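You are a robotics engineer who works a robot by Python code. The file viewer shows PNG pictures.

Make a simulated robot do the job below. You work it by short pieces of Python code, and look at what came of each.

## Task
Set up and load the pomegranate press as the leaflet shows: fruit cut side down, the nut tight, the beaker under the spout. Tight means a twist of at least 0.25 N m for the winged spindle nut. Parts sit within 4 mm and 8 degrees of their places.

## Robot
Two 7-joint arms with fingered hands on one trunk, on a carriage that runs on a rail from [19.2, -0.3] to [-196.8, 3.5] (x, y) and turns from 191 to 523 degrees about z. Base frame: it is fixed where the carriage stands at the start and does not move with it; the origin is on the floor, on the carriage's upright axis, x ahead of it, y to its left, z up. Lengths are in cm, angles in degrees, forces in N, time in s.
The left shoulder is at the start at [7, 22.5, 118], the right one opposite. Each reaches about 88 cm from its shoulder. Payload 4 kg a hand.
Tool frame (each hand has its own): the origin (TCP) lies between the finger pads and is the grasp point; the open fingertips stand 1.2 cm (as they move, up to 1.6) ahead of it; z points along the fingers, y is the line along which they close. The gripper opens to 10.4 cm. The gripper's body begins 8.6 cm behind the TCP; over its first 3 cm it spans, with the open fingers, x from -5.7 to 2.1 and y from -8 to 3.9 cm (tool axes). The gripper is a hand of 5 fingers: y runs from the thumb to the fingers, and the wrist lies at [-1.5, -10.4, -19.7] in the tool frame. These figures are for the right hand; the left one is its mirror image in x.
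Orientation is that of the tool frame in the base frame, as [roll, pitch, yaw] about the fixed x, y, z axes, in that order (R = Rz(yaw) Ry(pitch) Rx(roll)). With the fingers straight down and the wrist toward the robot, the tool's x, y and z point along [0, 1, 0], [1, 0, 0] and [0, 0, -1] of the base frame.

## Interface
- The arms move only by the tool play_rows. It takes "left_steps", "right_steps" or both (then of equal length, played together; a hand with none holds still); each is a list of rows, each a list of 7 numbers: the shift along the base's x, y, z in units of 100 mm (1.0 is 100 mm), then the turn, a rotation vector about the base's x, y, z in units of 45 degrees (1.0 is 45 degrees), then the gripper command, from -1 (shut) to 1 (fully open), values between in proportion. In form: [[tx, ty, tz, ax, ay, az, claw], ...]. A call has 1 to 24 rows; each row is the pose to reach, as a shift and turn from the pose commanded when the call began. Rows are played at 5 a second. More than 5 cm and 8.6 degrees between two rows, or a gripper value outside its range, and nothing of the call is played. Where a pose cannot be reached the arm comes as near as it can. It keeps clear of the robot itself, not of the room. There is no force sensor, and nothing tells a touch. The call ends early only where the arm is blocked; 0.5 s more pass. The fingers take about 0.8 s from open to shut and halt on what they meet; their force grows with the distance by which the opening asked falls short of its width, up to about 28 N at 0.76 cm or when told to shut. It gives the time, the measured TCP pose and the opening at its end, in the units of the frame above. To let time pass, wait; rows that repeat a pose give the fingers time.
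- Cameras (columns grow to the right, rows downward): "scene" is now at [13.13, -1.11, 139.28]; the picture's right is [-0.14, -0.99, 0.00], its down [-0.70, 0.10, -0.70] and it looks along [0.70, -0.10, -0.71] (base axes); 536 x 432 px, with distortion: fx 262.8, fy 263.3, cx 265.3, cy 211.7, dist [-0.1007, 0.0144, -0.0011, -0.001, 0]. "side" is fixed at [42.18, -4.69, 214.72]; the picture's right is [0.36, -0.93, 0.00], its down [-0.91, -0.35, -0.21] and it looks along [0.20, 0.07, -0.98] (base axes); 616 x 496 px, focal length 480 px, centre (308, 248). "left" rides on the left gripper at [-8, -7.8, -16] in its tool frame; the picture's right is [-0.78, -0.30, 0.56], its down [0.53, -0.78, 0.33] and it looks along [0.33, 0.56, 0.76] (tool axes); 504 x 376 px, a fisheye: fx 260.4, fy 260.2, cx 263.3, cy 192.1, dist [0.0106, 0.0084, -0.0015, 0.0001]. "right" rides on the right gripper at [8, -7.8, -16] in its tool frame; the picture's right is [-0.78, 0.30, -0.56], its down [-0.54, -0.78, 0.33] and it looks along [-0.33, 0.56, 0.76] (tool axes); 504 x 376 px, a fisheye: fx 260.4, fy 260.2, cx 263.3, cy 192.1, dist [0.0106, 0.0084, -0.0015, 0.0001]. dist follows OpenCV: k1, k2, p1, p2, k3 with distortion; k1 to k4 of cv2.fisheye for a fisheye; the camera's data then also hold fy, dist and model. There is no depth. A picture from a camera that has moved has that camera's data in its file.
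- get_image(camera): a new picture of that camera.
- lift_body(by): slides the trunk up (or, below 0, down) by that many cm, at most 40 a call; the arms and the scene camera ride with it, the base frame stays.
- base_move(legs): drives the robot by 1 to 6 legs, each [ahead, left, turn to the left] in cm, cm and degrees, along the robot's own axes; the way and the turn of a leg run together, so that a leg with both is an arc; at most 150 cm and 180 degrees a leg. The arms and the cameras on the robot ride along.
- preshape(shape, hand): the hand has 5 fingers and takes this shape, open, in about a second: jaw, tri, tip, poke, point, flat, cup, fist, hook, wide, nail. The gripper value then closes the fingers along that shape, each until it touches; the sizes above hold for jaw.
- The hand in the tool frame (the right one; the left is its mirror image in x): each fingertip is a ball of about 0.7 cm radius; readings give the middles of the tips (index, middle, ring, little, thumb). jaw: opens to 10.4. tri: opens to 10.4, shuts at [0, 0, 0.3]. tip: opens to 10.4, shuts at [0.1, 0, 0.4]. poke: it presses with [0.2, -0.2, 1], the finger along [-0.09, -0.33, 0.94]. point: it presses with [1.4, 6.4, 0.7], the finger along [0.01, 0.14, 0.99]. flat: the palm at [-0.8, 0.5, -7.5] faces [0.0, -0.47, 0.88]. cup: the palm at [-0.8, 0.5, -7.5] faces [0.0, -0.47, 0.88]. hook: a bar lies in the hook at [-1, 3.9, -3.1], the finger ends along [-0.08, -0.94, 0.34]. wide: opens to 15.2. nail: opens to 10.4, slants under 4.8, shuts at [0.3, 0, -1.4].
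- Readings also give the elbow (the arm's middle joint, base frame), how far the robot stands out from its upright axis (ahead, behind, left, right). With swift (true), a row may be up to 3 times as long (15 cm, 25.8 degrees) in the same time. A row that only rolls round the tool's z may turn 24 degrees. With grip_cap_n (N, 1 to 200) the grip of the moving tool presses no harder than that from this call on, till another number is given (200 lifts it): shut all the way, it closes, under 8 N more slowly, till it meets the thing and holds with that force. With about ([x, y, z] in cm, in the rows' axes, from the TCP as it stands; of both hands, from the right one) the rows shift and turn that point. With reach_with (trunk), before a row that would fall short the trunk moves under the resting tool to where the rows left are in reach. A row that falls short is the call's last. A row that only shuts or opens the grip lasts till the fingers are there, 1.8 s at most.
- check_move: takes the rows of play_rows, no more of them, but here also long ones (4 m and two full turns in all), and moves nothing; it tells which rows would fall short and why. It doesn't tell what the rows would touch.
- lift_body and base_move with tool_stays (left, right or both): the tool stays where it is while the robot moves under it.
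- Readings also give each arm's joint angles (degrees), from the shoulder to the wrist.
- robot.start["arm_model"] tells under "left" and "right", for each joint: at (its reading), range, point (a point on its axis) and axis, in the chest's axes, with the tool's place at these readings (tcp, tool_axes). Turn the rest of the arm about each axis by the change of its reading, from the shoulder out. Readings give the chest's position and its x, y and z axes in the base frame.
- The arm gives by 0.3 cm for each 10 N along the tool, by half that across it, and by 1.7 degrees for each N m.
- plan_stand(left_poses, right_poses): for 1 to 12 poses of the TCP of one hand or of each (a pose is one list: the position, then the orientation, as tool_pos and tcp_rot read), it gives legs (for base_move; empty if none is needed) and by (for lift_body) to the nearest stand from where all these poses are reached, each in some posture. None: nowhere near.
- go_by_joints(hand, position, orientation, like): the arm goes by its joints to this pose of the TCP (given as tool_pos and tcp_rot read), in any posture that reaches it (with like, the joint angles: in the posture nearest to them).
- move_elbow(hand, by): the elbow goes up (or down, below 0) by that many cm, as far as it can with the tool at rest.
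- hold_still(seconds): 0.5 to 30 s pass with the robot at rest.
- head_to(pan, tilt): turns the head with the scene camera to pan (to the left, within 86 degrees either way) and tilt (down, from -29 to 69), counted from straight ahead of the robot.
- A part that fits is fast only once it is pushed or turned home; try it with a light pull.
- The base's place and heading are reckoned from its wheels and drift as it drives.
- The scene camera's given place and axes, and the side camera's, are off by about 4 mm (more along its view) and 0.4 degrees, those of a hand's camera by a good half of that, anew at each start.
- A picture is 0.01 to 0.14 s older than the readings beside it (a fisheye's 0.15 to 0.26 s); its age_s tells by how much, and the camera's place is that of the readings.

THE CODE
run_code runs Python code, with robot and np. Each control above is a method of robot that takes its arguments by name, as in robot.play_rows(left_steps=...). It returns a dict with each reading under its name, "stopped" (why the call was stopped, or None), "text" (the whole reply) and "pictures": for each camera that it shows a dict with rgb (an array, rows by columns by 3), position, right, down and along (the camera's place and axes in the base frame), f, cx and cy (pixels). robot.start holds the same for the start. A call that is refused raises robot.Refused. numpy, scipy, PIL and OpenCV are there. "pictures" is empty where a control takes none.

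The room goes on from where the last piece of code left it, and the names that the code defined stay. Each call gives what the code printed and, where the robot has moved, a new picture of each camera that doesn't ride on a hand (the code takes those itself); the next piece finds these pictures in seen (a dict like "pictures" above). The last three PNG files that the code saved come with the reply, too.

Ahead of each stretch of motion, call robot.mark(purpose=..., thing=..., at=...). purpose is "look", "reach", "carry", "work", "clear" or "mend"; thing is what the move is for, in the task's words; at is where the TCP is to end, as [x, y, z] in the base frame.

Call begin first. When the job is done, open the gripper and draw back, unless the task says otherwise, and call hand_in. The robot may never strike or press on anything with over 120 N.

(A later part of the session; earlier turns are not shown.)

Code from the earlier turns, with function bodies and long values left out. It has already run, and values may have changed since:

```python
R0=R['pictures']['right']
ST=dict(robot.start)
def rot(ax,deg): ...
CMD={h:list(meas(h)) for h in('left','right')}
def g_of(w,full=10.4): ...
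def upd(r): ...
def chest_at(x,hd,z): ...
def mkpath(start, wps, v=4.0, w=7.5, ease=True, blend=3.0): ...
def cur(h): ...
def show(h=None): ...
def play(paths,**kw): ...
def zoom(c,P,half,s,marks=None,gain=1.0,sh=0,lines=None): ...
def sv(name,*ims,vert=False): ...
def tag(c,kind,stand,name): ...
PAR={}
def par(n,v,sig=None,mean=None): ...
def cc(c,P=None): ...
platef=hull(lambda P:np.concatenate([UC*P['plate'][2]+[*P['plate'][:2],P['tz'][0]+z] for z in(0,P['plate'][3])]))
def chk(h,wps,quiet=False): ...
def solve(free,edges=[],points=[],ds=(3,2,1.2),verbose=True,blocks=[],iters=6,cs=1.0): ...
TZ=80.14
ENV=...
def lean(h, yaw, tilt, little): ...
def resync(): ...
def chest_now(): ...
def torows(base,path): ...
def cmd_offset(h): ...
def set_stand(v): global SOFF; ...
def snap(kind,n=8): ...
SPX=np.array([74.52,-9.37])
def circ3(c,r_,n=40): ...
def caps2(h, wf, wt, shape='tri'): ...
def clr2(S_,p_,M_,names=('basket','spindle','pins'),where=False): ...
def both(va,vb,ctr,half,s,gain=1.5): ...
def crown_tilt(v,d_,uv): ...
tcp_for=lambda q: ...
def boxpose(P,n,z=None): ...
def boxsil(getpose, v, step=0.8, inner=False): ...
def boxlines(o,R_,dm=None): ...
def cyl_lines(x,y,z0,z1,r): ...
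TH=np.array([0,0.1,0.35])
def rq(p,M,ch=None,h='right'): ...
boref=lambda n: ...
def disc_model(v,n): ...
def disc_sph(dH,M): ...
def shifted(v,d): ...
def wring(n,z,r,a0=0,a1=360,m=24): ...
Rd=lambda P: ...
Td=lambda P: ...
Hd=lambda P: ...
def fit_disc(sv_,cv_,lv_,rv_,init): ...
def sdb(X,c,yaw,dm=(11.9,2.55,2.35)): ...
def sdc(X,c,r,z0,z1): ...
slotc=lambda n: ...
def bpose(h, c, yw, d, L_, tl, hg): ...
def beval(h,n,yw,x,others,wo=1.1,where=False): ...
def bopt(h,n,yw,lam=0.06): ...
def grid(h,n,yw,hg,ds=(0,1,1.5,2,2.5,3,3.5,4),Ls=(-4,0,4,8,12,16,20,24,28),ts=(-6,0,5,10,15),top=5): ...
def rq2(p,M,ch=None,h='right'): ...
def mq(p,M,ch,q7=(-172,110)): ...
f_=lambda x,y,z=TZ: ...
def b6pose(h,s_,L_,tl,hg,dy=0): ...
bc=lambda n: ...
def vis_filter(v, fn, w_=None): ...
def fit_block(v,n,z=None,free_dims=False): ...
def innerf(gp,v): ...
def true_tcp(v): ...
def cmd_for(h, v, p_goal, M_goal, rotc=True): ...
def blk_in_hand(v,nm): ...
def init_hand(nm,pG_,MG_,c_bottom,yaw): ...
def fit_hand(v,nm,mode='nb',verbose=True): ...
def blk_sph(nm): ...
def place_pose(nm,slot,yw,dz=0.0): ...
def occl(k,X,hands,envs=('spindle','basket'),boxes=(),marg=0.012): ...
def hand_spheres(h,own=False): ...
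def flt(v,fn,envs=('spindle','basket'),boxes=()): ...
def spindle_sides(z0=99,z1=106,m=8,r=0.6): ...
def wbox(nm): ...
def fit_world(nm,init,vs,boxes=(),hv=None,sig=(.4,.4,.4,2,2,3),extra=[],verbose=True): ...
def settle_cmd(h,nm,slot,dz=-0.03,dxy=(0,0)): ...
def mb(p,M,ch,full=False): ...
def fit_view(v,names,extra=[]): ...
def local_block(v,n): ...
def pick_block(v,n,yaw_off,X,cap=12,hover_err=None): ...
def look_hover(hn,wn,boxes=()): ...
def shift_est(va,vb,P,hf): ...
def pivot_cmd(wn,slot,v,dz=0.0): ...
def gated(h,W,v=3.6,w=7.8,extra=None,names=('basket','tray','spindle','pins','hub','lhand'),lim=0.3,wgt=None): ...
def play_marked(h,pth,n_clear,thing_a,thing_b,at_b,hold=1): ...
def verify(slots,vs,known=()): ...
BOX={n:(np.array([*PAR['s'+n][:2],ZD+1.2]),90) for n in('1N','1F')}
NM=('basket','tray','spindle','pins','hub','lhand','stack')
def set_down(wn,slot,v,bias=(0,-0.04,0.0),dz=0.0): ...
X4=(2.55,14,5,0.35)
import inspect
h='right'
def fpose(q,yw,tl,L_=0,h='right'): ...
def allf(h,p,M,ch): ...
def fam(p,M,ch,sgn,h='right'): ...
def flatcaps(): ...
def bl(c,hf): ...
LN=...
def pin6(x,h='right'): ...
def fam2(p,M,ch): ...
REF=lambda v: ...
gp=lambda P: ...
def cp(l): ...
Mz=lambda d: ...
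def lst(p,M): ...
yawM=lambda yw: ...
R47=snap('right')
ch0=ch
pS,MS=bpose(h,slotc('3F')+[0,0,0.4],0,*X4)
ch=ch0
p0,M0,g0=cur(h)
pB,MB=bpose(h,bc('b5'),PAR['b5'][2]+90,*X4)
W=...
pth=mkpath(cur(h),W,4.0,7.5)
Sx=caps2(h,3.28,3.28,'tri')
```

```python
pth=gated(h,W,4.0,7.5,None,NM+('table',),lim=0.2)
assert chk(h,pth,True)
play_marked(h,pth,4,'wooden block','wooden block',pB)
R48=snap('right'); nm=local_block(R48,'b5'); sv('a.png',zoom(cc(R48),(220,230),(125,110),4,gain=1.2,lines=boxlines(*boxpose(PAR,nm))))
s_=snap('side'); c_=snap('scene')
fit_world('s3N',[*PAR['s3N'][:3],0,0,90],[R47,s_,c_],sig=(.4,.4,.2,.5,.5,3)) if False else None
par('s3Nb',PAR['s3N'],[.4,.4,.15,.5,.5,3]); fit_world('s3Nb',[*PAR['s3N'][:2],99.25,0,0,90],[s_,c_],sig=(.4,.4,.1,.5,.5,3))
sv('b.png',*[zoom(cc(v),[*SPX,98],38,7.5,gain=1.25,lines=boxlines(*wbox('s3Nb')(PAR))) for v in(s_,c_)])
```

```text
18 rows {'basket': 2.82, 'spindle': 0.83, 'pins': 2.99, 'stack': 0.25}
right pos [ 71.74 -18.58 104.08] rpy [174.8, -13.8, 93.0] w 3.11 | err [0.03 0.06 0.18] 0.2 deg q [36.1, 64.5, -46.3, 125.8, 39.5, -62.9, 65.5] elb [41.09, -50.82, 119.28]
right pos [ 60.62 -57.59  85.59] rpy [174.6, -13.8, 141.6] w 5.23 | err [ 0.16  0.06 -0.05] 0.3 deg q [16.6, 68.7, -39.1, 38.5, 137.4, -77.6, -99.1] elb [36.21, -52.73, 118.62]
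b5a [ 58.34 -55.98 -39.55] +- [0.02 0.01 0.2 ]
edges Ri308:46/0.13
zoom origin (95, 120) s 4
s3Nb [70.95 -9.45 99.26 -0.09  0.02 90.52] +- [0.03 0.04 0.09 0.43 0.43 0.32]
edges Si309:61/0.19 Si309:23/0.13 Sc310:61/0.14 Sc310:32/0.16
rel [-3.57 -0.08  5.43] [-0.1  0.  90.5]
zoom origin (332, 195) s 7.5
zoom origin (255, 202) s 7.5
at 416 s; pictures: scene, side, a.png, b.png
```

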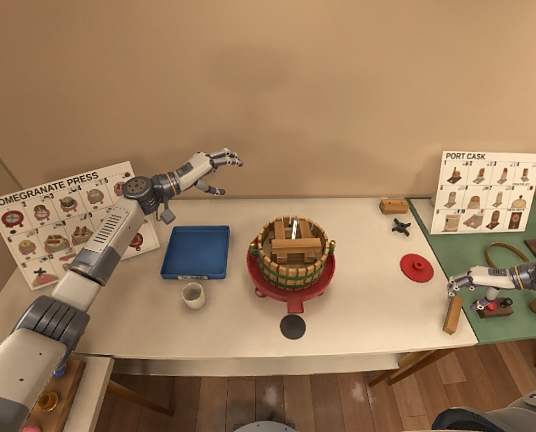

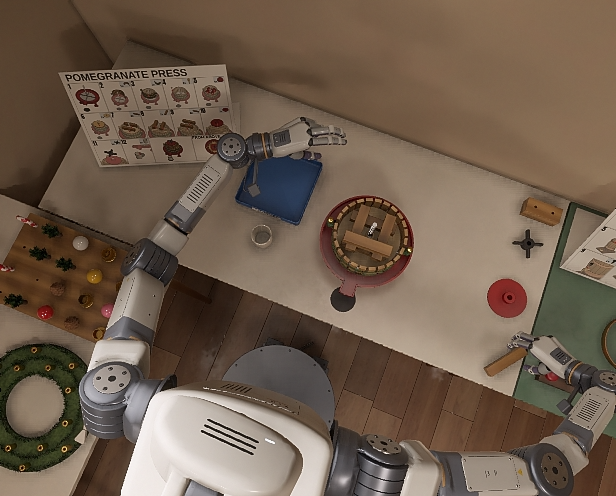

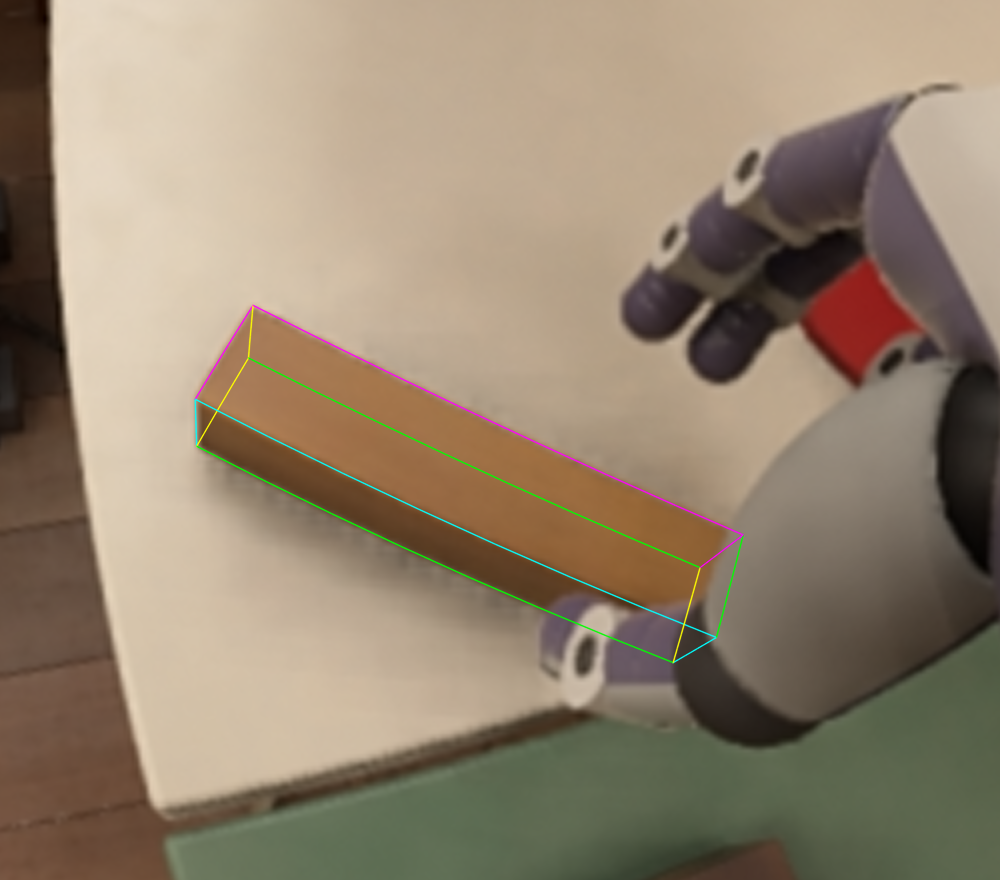

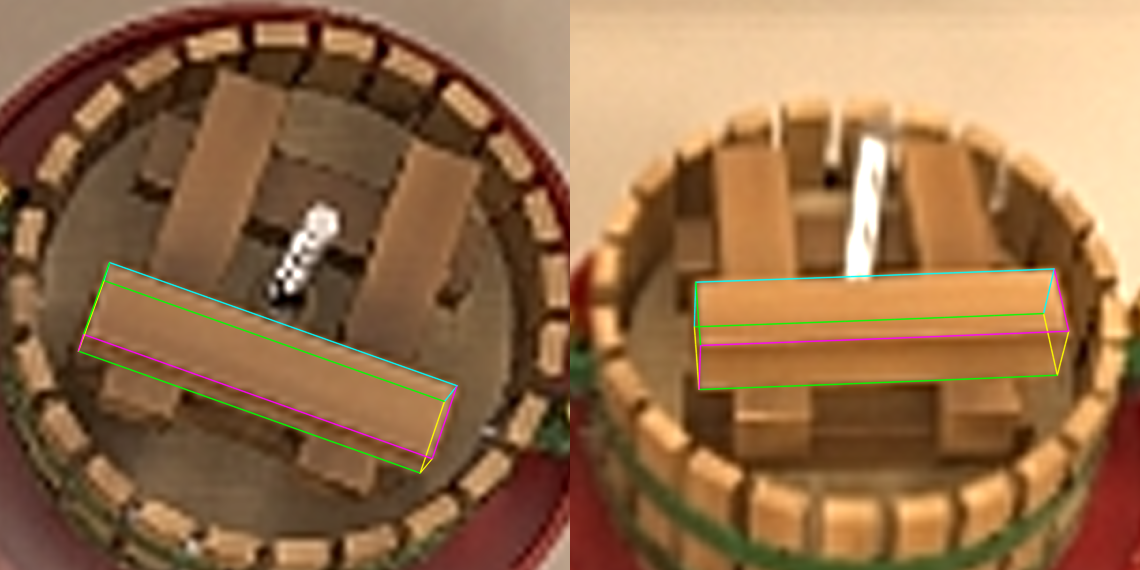

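```python
robot.mark(purpose='reach',thing='wooden block',at=pB.round(1).tolist())
R49,im=pick_block(R48,'b5',90,X4); sv('a.png',im); print(PAR['hb5'].round(2))
PAR['hb5'][3:5]=0
pS,MS=place_pose('hb5','3F',0,dz=0.35); off=np.array([0.05,-0.1,0]); print(pS.round(2))
p0,M0,_=cur(h); yawM=lambda yw:rot('z',yw)@MS
ENV['plate']=lambda X:np.minimum(sdc(X,(75.38,-52.0),5.4,80,80.6),sdc(X,(75.38,-52.0),1.6,80,82.2))
W=[(p0+[0.3,0.3,3],M0,-1,2.2),(np.array([68,-47,89.]),yawM(34),-1),(np.array([76,-35,97.5]),yawM(13),-1),(np.array([78.6,-24.5,103.6]),yawM(2),-1),(pS+off+[0.3,-1.2,3.0],MS,-1,2.8),(pS+off+[0,0,1.1],MS,-1,1.4)]
pth=gated(h,W,3.6,7.5,blk_sph('hb5'),NM+('plate',),lim=0.8)
print(robot.check_move(right_steps=[[float(x) for x in q] for q in torows(CMD[h],pth[:24])])['text'][:60])
```

```text
b5a [ 58.34 -55.98 -39.55] +- [0.02 0.01 0.2 ]
edges Ri308:46/0.13
shift [-0.2  -0.07 -3.57]
right pos [ 60.3  -57.77  82.22] rpy [174.6, -13.8, 141.6] w 3.73 | err [ 0.04 -0.05  0.15] 0.3 deg q [21.8, 61.9, -40.1, 26.8, 133.0, -80.8, -104.0] elb [38.69, -50.5, 116.09]
right pos [ 60.29 -57.81  82.2 ] rpy [174.8, -13.9, 141.4] w 2.23 | err [ 0.03 -0.09  0.13] 0.3 deg q [21.8, 62.0, -40.1, 26.9, 133.1, -80.7, -103.9] elb [38.69, -50.5, 116.09]
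[[ 0.87  1.82  0.33]
 [-0.8   1.83  0.44]
 [ 0.07 -1.77  0.3 ]]
expected [ 2.09 -0.02  2.65  0.    0.    0.  ]
hb5 [ 2.06 -0.29  2.64  0.23 -0.09 -0.29] +- [0.02 0.02 0.05 0.32 0.46 0.32]
edges Ri311:38/0.19 Ri311:15/0.17
zoom origin (97, 119) s 4
[ 2.06 -0.29  2.64  0.23 -0.09 -0.29]
[ 78.19 -12.   101.06]
20 rows {'spindle': 1.8, 'stack': 2.08, 'load-basket': 1.95, 'load-spindle': 1.74, 'load-pins': 1.69, 'load-stack': 1.1}
every row is in reach
right fingertips at the last pose, as
at 419 s; pictures: scene, side, a.png
```

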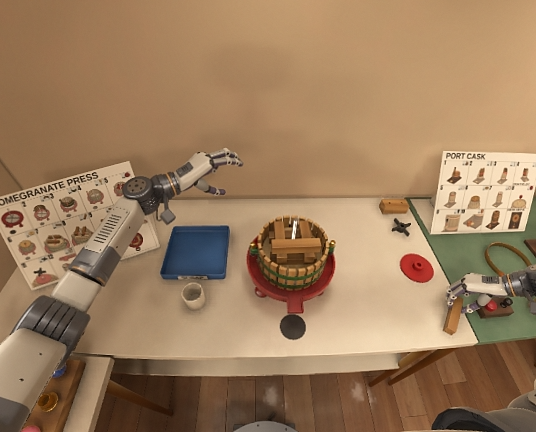

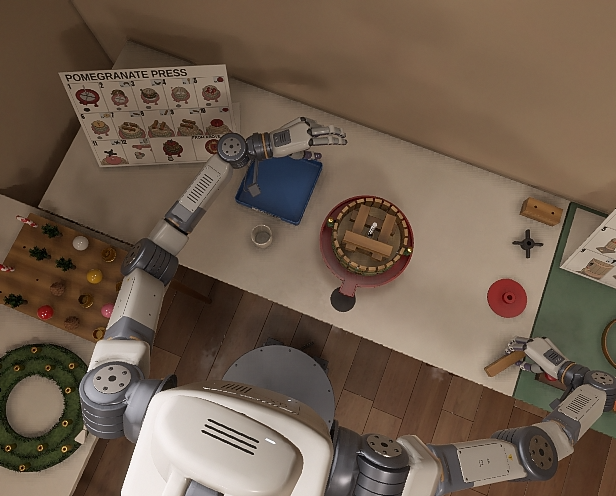

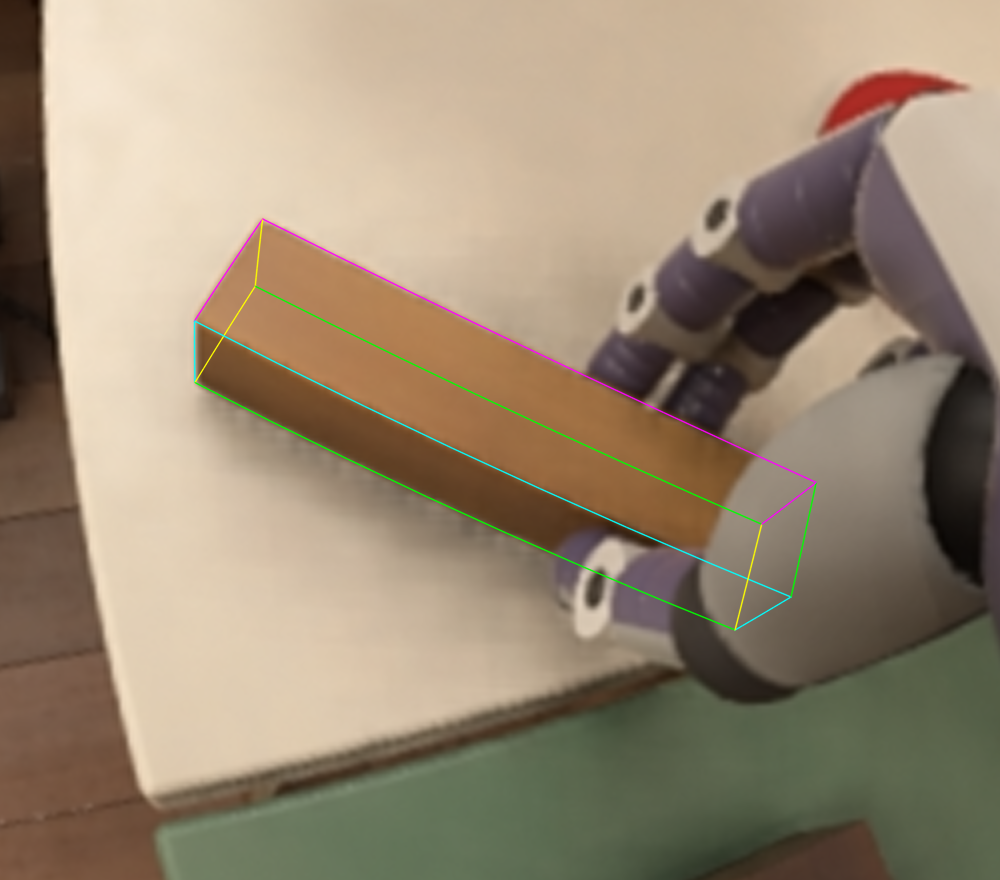

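```python
robot.mark(purpose='carry',thing='wooden block',at=(pS+off).round(1).tolist())
play({h:pth+[pth[-1]]})
R50=look_hover('hb5','w7',boxes=[BOX['3N']])
```

```text
right pos [ 78.16 -12.12 102.27] rpy [174.9, -13.7, 91.4] w 2.17 | err [-0.08 -0.02  0.11] 0.3 deg q [45.0, 47.5, -53.2, 112.1, 33.5, -68.1, 65.1] elb [48.14, -43.94, 114.95]
[[ 0.9   1.66  0.39]
 [-0.9   1.79  0.37]
 [ 0.07 -1.77  0.3 ]]
hb5 [ 2.24 -0.33  2.47 -0.18 -0.13  0.97] +- [0.03 0.06 0.1  0.7  1.11 0.66]
edges Ri312:18/0.35 Ri312:14/0.12
zoom origin (95, 118) s 4
w7 [ 77.95  -9.44 100.42   0.07  -0.59 -88.78] +- [0.05 0.04 0.12 0.48 0.85 0.55]
edges Ri312:31/0.24 Ri312:13/0.11 Ri312:10/0.28 Ri312:9/0.08 Si314:32/0.24 Si314:15/0.22 Sc313:39/0.15 Sc313:20/0.19
rel [ 3.43 -0.07  6.59] [  0.1  -0.6 -88.8]
true-read [-0.08  0.13  0.11]
zoom origin (80, 110) s 4
zoom origin (340, 182) s 8
zoom origin (256, 189) s 8
at 423 s; pictures: scene, side, a.png, b.png
```

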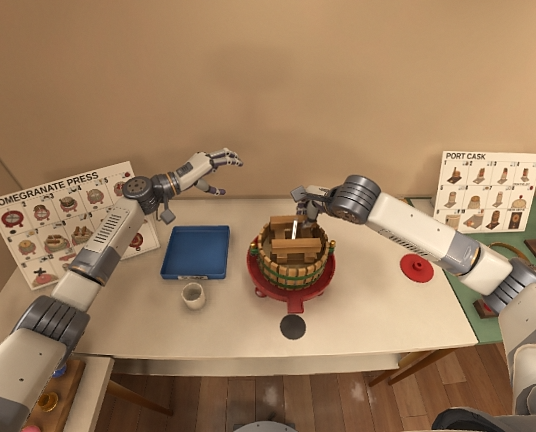

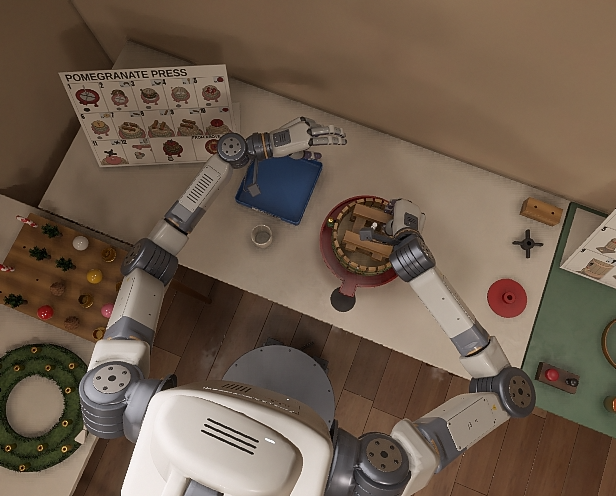

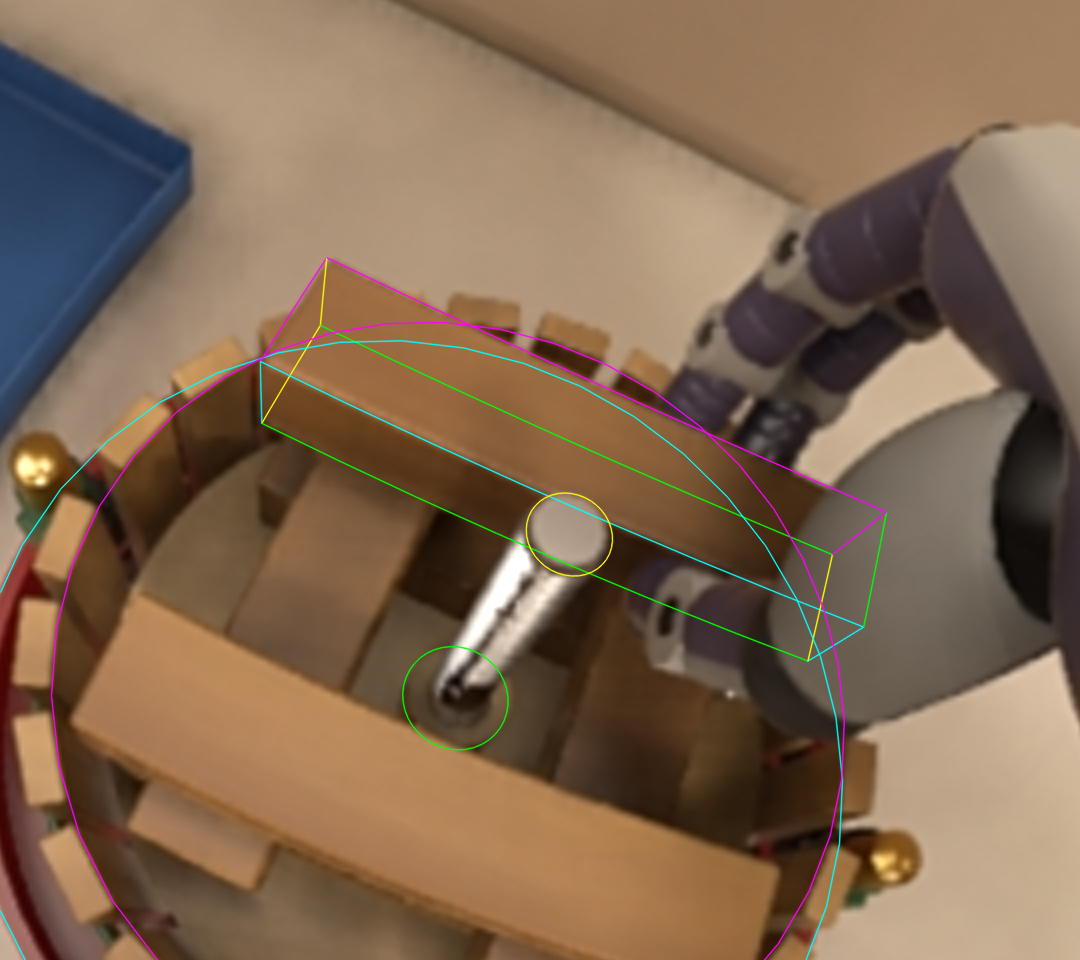

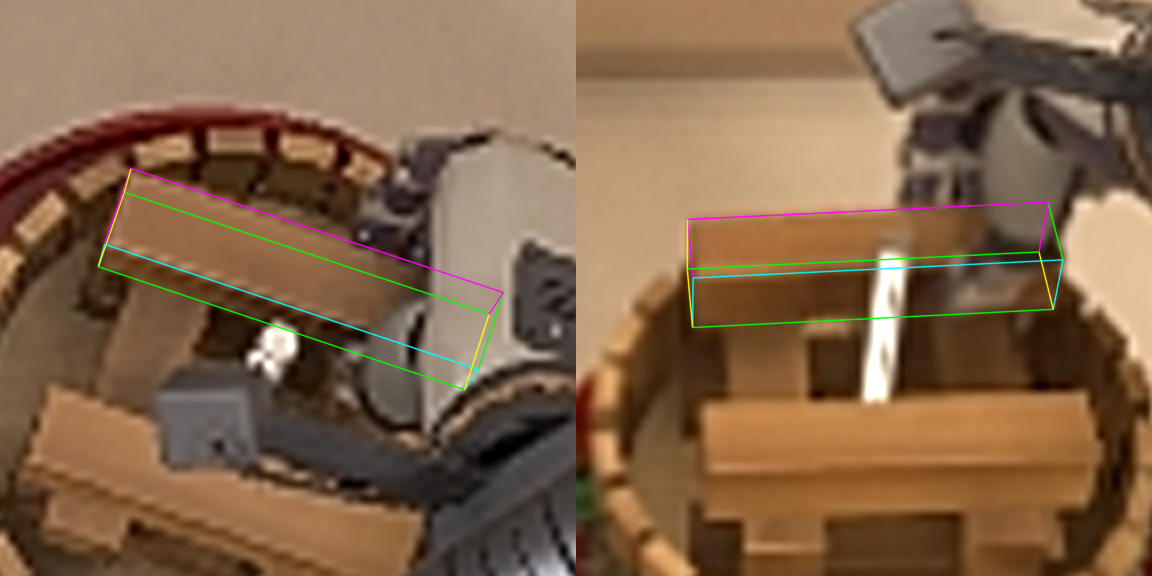

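```python
print(pivot_cmd('w7','3F',R50,0.6))
p1,M1=set_down('w7','3F',R50,bias=(-0.05,0.0,0),dz=0.6)
print(np.array(ST['right_fingertips']).round(2)[[0,1,4]])
BOX['3F']=(slotc('3F')+[0,0,0.45],90)
R51=snap('right'); s_=snap('side'); c_=snap('scene')
fit_world('s3F',[*slotc('3F')[:2],99.28,0,0,90],[R51,s_,c_],boxes=[BOX['3N']],sig=(.4,.4,.1,.5,.5,3))
o,R_=wbox('s3F')(PAR)
sv('a.png',zoom(cc(R51),(215,230),(135,120),4,gain=1.3,lines=boxlines(o,R_)+boxlines(*wbox('s3Nb')(PAR))+[circ3([*SPX,106.33],0.6)]))
print([ (k,PAR[k].round(2)) for k in PAR if 'pl' in k or 'nut' in k or 'disc' in k])
```

```text
(array([ 0.08,  0.05, -1.22]), np.float64(1.2235344485470734))
right pos [ 78.2  -12.02 101.19] rpy [175.0, -13.8, 89.8] w 2.17 | err [-0.07  0.03  0.24] 0.3 deg q [43.9, 46.7, -53.4, 111.3, 31.2, -67.9, 66.7] elb [47.95, -43.76, 114.37]
right pos [ 78.19 -12.1  101.08] rpy [175.0, -13.7, 89.8] w 3.0 | err [-0.08 -0.05  0.13] 0.3 deg q [43.7, 46.7, -53.5, 111.2, 31.1, -67.9, 66.7] elb [47.97, -43.88, 114.31]
[[ 0.95  2.18  0.41]
 [-0.79  2.21  0.35]
 [-0.06 -2.31  0.24]]
s3F [78.1  -9.33 99.38  0.18 -0.18 89.52] +- [0.04 0.03 0.08 0.34 0.43 0.34]
edges Ri315:35/0.21 Ri315:14/0.06 Ri315:8/0.31 Ri315:7/0.23 Si316:37/0.19 Si316:14/0.17 Sc317:36/0.13 Sc317:22/0.14
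rel [3.58 0.04 5.55] [ 0.2 -0.2 89.5]
zoom origin (80, 110) s 4
[('plate', array([ 75.38, -52.  ,   5.4 ,   0.33])), ('disc', array([ 82.61, -22.45,   8.09,   1.34]))]
at 426 s; pictures: scene, side, a.png
```

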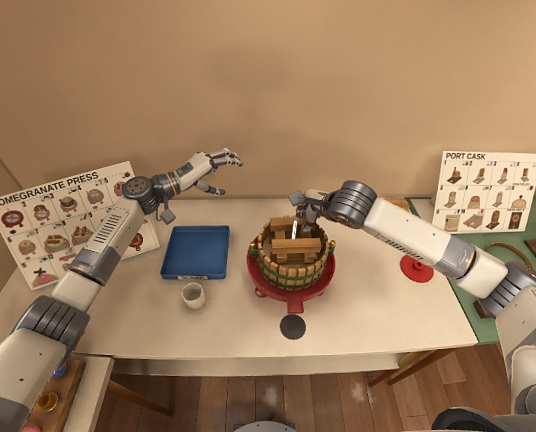

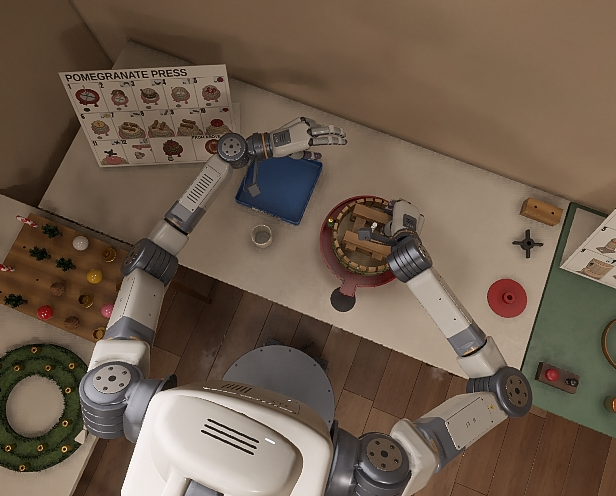

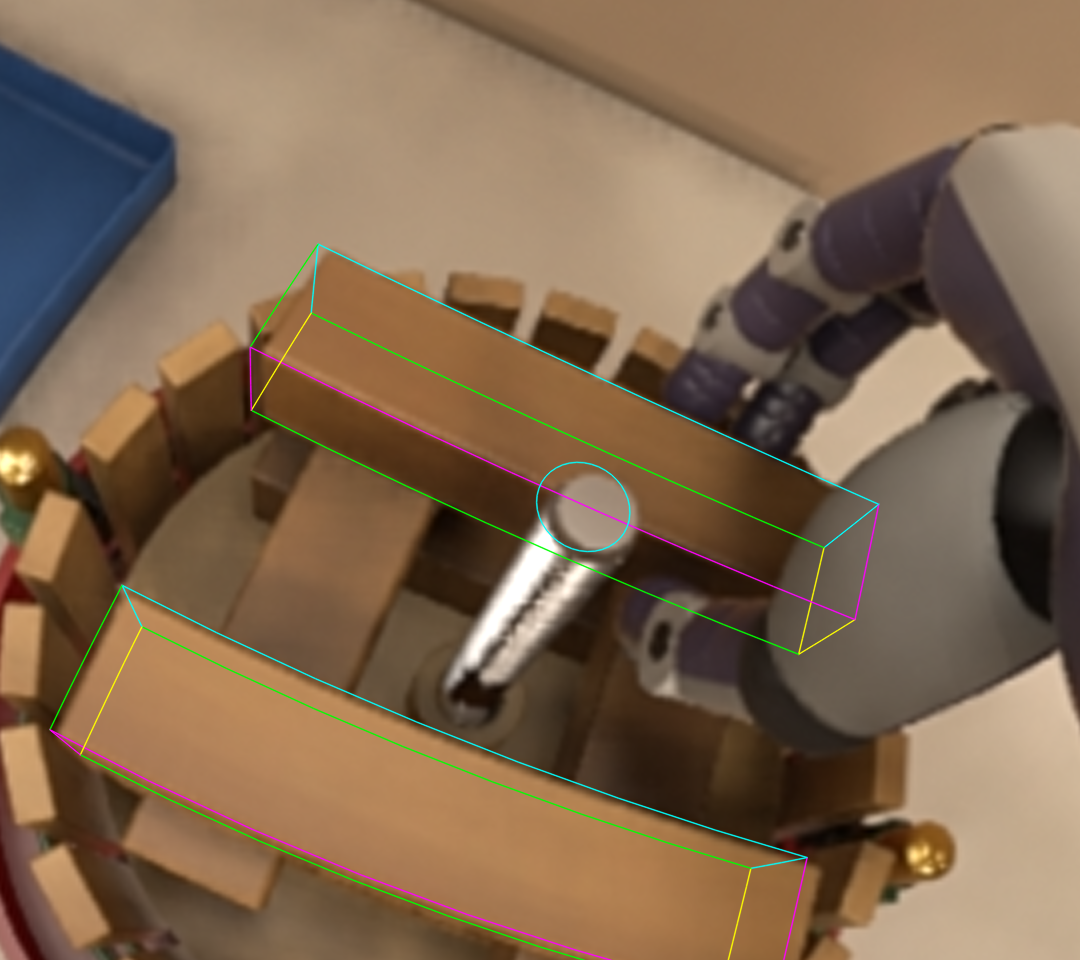

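```python
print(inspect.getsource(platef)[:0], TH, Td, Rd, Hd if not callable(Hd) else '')
p0,M0,g0=cur(h); MPL=lean(h,-15,0,3); pPL=np.array([75.38,-52.0,81.45])-MPL@np.array([0,0.1,0.35])
W=[(p0+[0.05,-0.1,3.4],M0,g0,2.0),(np.array([78.4,-19.5,104.6]),lean(h,-1,5,14),g0),(np.array([77.5,-33,99.]),lean(h,-8,3,9),g_of(5)),(pPL+[0,0,11.0],MPL,g_of(6.0),3.5)]
pth=gated(h,W,4.0,7.5,None,NM+('table',),lim=0.15); assert chk(h,pth,True)
play_marked(h,pth,4,'wooden block','red plate',pPL,hold=0)
r_=upd(robot.lift_body(by=-7)); print(r_['stopped'],chest_now()[0].round(2)); resync(); ch=chest_now()
STAND=7; par('stand7',PAR['stand5'].copy(),[.15,.15,.15]); set_stand(PAR['stand7']); show('right'); show('left')
```

```text
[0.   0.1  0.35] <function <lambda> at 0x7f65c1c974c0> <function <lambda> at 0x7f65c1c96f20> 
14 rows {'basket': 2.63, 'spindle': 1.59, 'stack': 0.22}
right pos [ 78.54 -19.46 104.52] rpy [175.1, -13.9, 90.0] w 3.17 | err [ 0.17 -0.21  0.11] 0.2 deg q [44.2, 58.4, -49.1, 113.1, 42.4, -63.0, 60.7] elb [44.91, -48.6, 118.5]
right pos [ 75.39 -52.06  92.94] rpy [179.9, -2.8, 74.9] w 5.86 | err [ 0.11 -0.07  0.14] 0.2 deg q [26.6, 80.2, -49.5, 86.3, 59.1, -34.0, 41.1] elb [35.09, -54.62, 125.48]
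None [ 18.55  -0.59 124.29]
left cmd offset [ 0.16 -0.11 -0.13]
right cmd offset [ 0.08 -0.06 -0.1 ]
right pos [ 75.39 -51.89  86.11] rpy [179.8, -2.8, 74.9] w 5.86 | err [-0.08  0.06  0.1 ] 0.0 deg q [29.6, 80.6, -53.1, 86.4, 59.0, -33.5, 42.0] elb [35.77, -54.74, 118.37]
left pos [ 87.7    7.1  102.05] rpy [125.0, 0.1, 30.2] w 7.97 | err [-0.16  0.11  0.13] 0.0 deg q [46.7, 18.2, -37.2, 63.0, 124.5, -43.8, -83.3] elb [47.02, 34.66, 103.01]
at 431 s; pictures: scene, side
```

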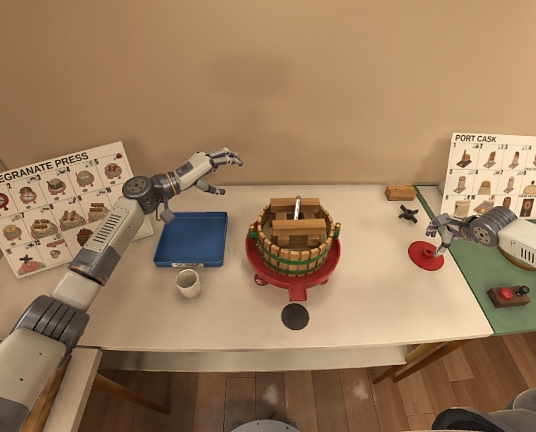

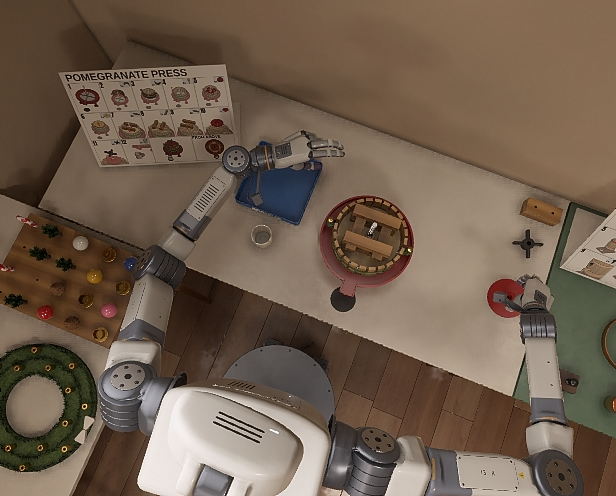

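```python
R52=snap('right'); L52=snap('left'); s52=snap('side'); c52=snap('scene')
sv('a.png',zoom(cc(R52),(252,188),(252,188),2,gain=1.2,lines=[circ3([75.38,-52,80.47],5.4),circ3([75.38,-52,82.1],1.55),circ3([75.38,-52,82.1],0.7),circ3([91.9,-52.7,82],4.2)]))
LN=boxlines(*wbox('s3Nb')(PAR))+boxlines(*wbox('s3F')(PAR))+[circ3([*SPX,106.33],0.6),circ3([*SPX,90.24],12.6)]
sv('b.png',zoom(cc(L52),[*SPX,101],(90,75),6,gain=1.3,lines=LN))
sv('c.png',*[zoom(cc(v),[*SPX,98],38,7.5,gain=1.25,lines=LN) for v in(s52,c52)])
```

```text
Traceback (most recent call last):
  File "code316", line 1, in <module>
    R52=snap('right'); L52=snap('left'); s52=snap('side'); c52=snap('scene')
                           ~~~~^^^^^^^^
  File "code64", line 24, in snap
    if kind in('left','right'): c['tcp']=meas_raw(kind); c['tips']=np.array(ST[kind+'_fingertips']); avgpose(c)
                                                                                                     ~~~~~~~^^^
  File "code46", line 7, in avgpose
    k=handcam(c['kind'],*c['tcp']); c['position']=(c['position']+k['position'])/2; c['right'],c['down'],c['along']=ortn(camR(c)+camR(k)); c['avg']=True
  File "code5", line 28, in handcam
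    c=dict(L0 if h=='left' else R0); o,A=CAMT[h]; c['position']=p+M@o; B=A@M.T
ValueError: dictionary update sequence element #0 has length 8; 2 is required
at 431 s; pictures: none, as the robot has not moved
```

```python
cands=[k for k,v_ in globals().items() if isinstance(v_,dict) and v_.get('kind')=='left' and 'rgb' in v_]
L0={k:v_ for k,v_ in globals()[cands[0]].items() if k in R0}
L52=snap('left'); s52=snap('side'); c52=snap('scene')
sv('a.png',zoom(cc(R52),(252,188),(252,188),2,gain=1.2,lines=[circ3([75.38,-52,80.47],5.4),circ3([75.38,-52,82.1],1.55),circ3([75.38,-52,82.1],0.7),circ3([91.9,-52.7,82],4.2)]))
LN=boxlines(*wbox('s3Nb')(PAR))+boxlines(*wbox('s3F')(PAR))+[circ3([*SPX,106.33],0.6),circ3([*SPX,90.24],12.6)]
sv('b.png',zoom(cc(L52),[*SPX,101],(90,75),6,gain=1.3,lines=LN))
sv('c.png',*[zoom(cc(v),[*SPX,98],38,7.5,gain=1.25,lines=LN) for v in(s52,c52)])
```

```text
zoom origin (0, 0) s 2
zoom origin (365, 40) s 6
zoom origin (332, 195) s 7.5
zoom origin (257, 185) s 7.5
at 431 s; pictures: a.png, b.png, c.png
```

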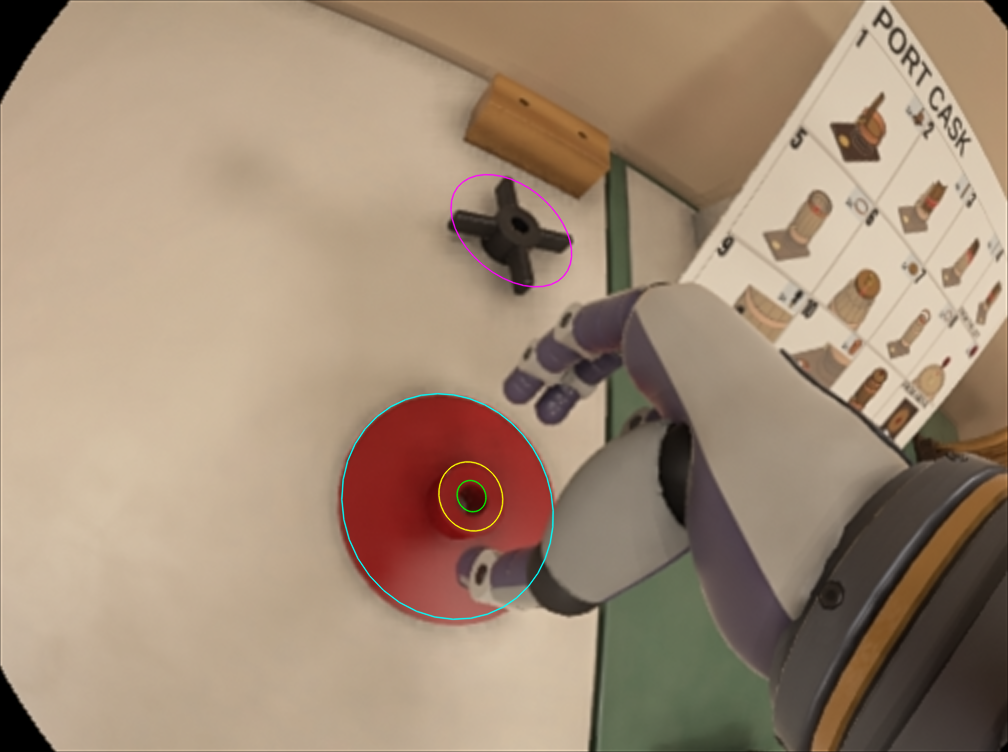

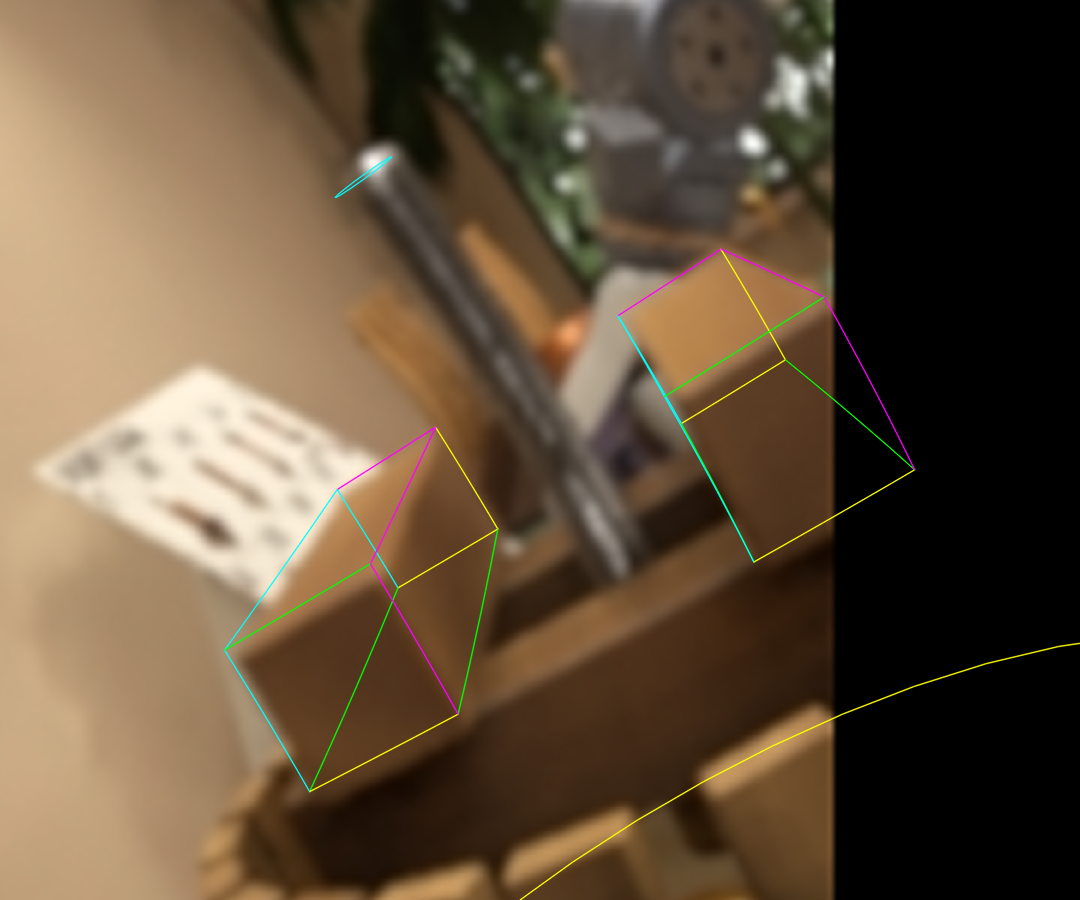

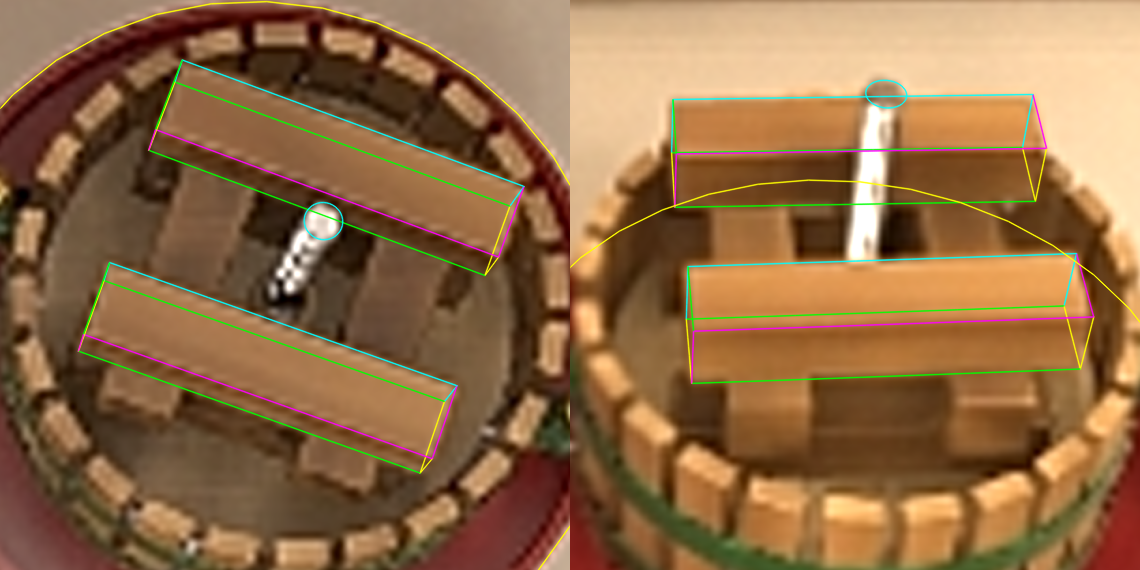

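```python
sv('a.png',zoom(cc(R52),(228,254),(62,64),8,gain=1.8))
sv('b.png',zoom(cc(R52),(256,117),(38,36),14,gain=3.0))
sv('c.png',zoom(cc(s52),[91.9,-52.7,82],24,12,gain=2.2),zoom(cc(c52),[91.9,-52.7,82],18,16,gain=2.0))
print(cc(R52)['position'])
```

```text
zoom origin (166, 190) s 8
zoom origin (218, 81) s 14
zoom origin (503, 219) s 12
zoom origin (391, 195) s 16
[ 69.46 -42.91 102.38]
at 431 s; pictures: a.png, b.png, c.png
```

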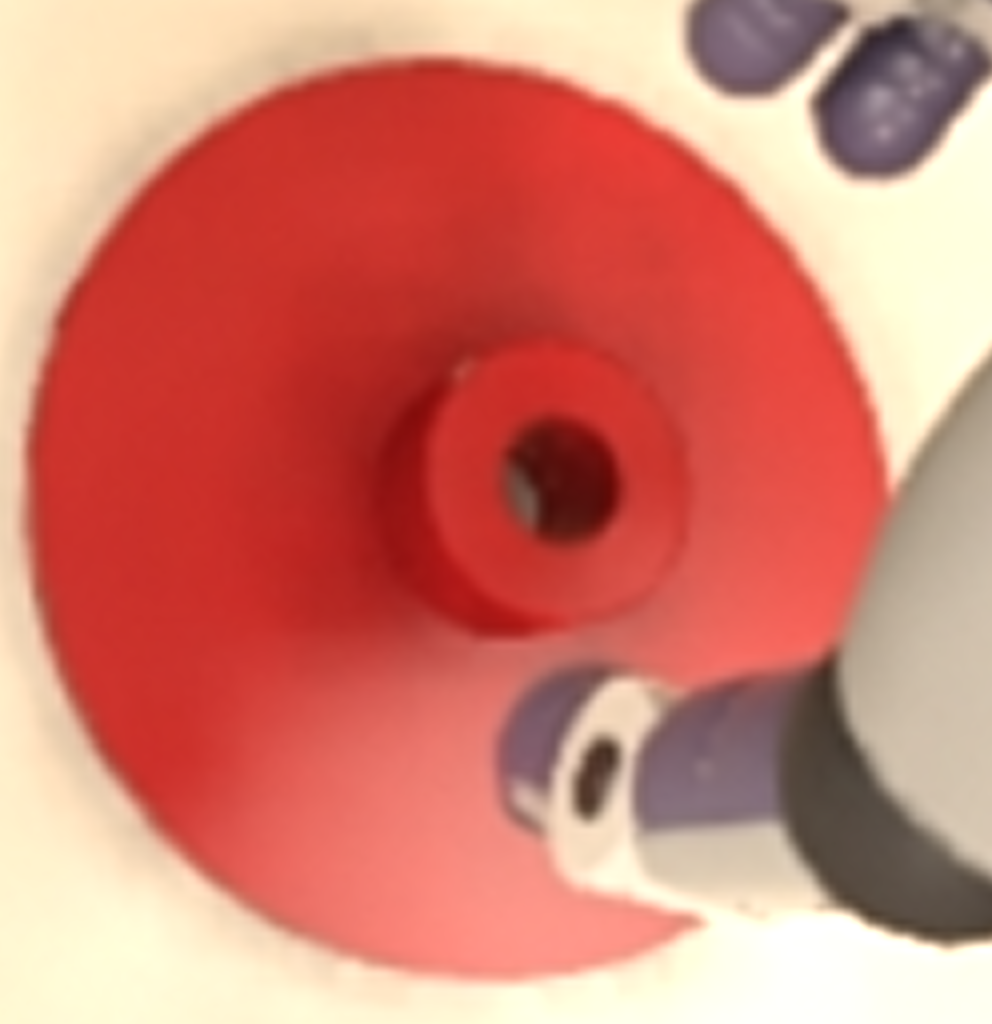

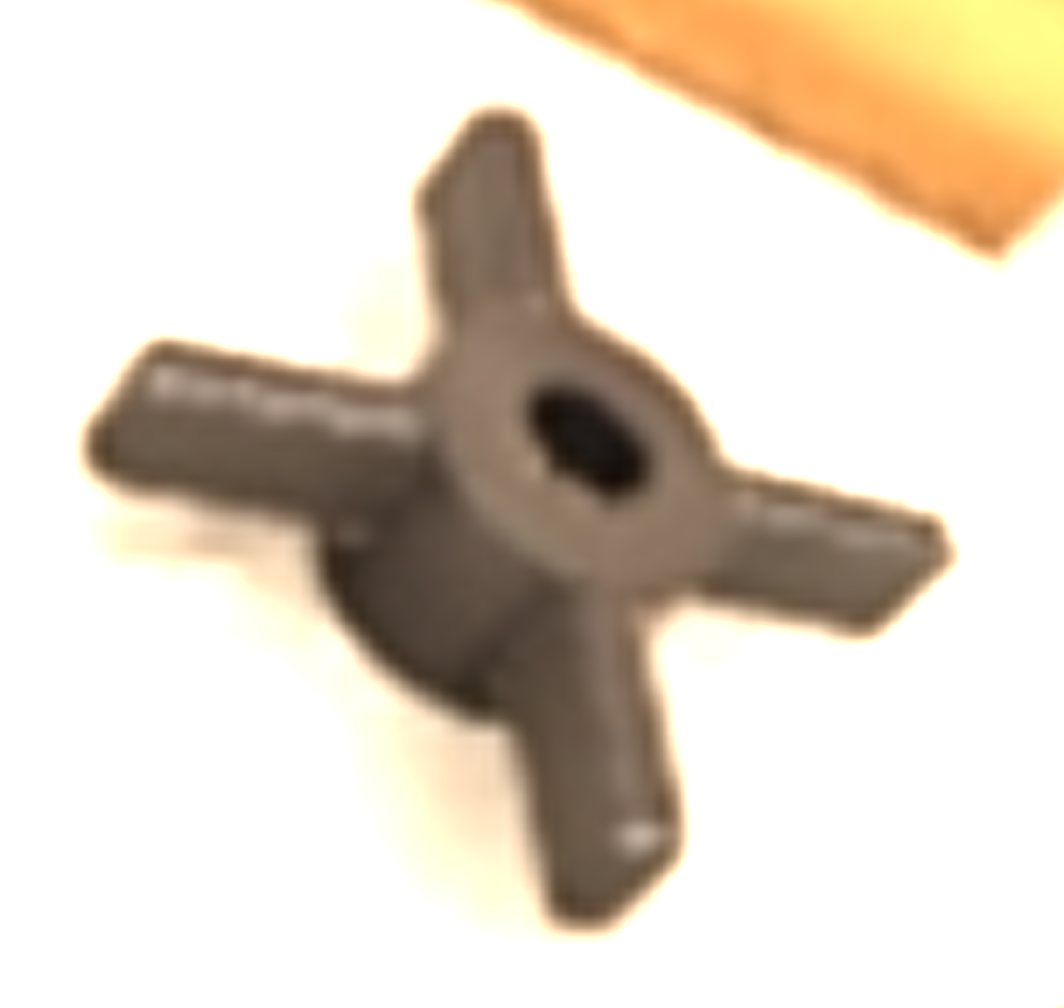

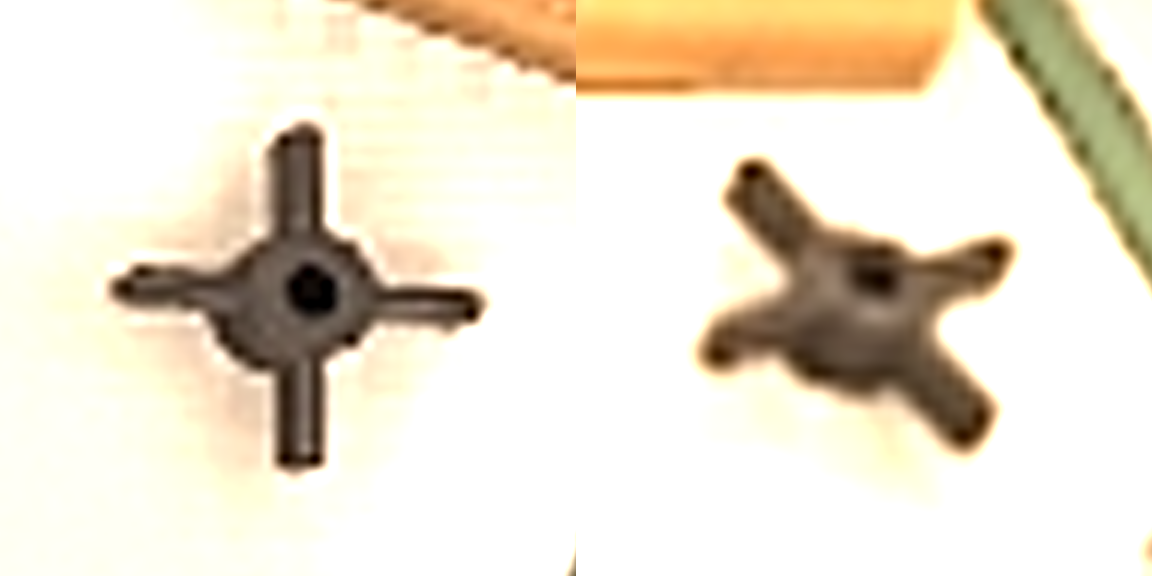

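```python
v=R52; par('v_'+v['name'],np.zeros(6),[.05]*6)
par('pw',[75.36,-52.0,TZ,0,0],[.5,.5,.02,.05,.05]); par('pg',[5.4,0.45,1.58,1.96,0.7],[.2,.2,.2,.3,.1])
Rp=lambda P:P['pg'][0]; Tp=lambda P:P['pg'][1]; Rh=lambda P:P['pg'][2]; Hp=lambda P:P['pg'][3]; Rb_=lambda P:P['pg'][4]
def sil_rings(n,v,R,T,m=60,skip=()):
    # near half: lower edge, far half: upper edge (seen from above)
    k=cc(v); a=np.degrees(np.arctan2(*(k['position'][:2]-PAR[n][:2])[::-1]))
    return [wring(n,0,R,a-75,a+75,m//2),wring(n,T,R,a+105,a+255,m//2)],a
rs,a_=sil_rings('pw',v,Rp,Tp)
E=[(v,flt(v,f_,envs=()),'red') for f_ in rs]+[(v,wring('pw',Hp,Rb_),'rgb'),(v,wring('pw',Hp,Rh,m=36),'rgb'),(v,wring('pw',Tp,Rh,a_-60,a_+60,14),'rgb'),(v,wring('pw',0,Rb_,a_+150,a_+210,6),'rgb')]
solve(['pw','pg'],E,ds=(3,2,1.2))
def plate_lines(n): return [wring(n,z,r,m=48)(PAR,None)[0] for z,r in((0,Rp),(Tp,Rp),(Hp,Rh),(Hp,Rb_),(Tp,Rh),(0,Rb_))]
sv('a.png',zoom(cc(R52),(228,254),(62,64),8,gain=1.8,lines=plate_lines('pw')))
```

```text
pw [ 75.19 -52.04  80.14   0.01  -0.  ] +- [0.02 0.02 0.02 0.05 0.05]
pg [5.47 0.46 1.62 2.05 0.7 ] +- [0.02 0.06 0.01 0.05 0.01]
edges Ri318:30/0.20 Ri318:17/0.18 Ri318:23/0.11 Ri318:34/0.21 Ri318:14/0.24 Ri318:6/0.38
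zoom origin (166, 190) s 8
at 431 s; pictures: a.png
```

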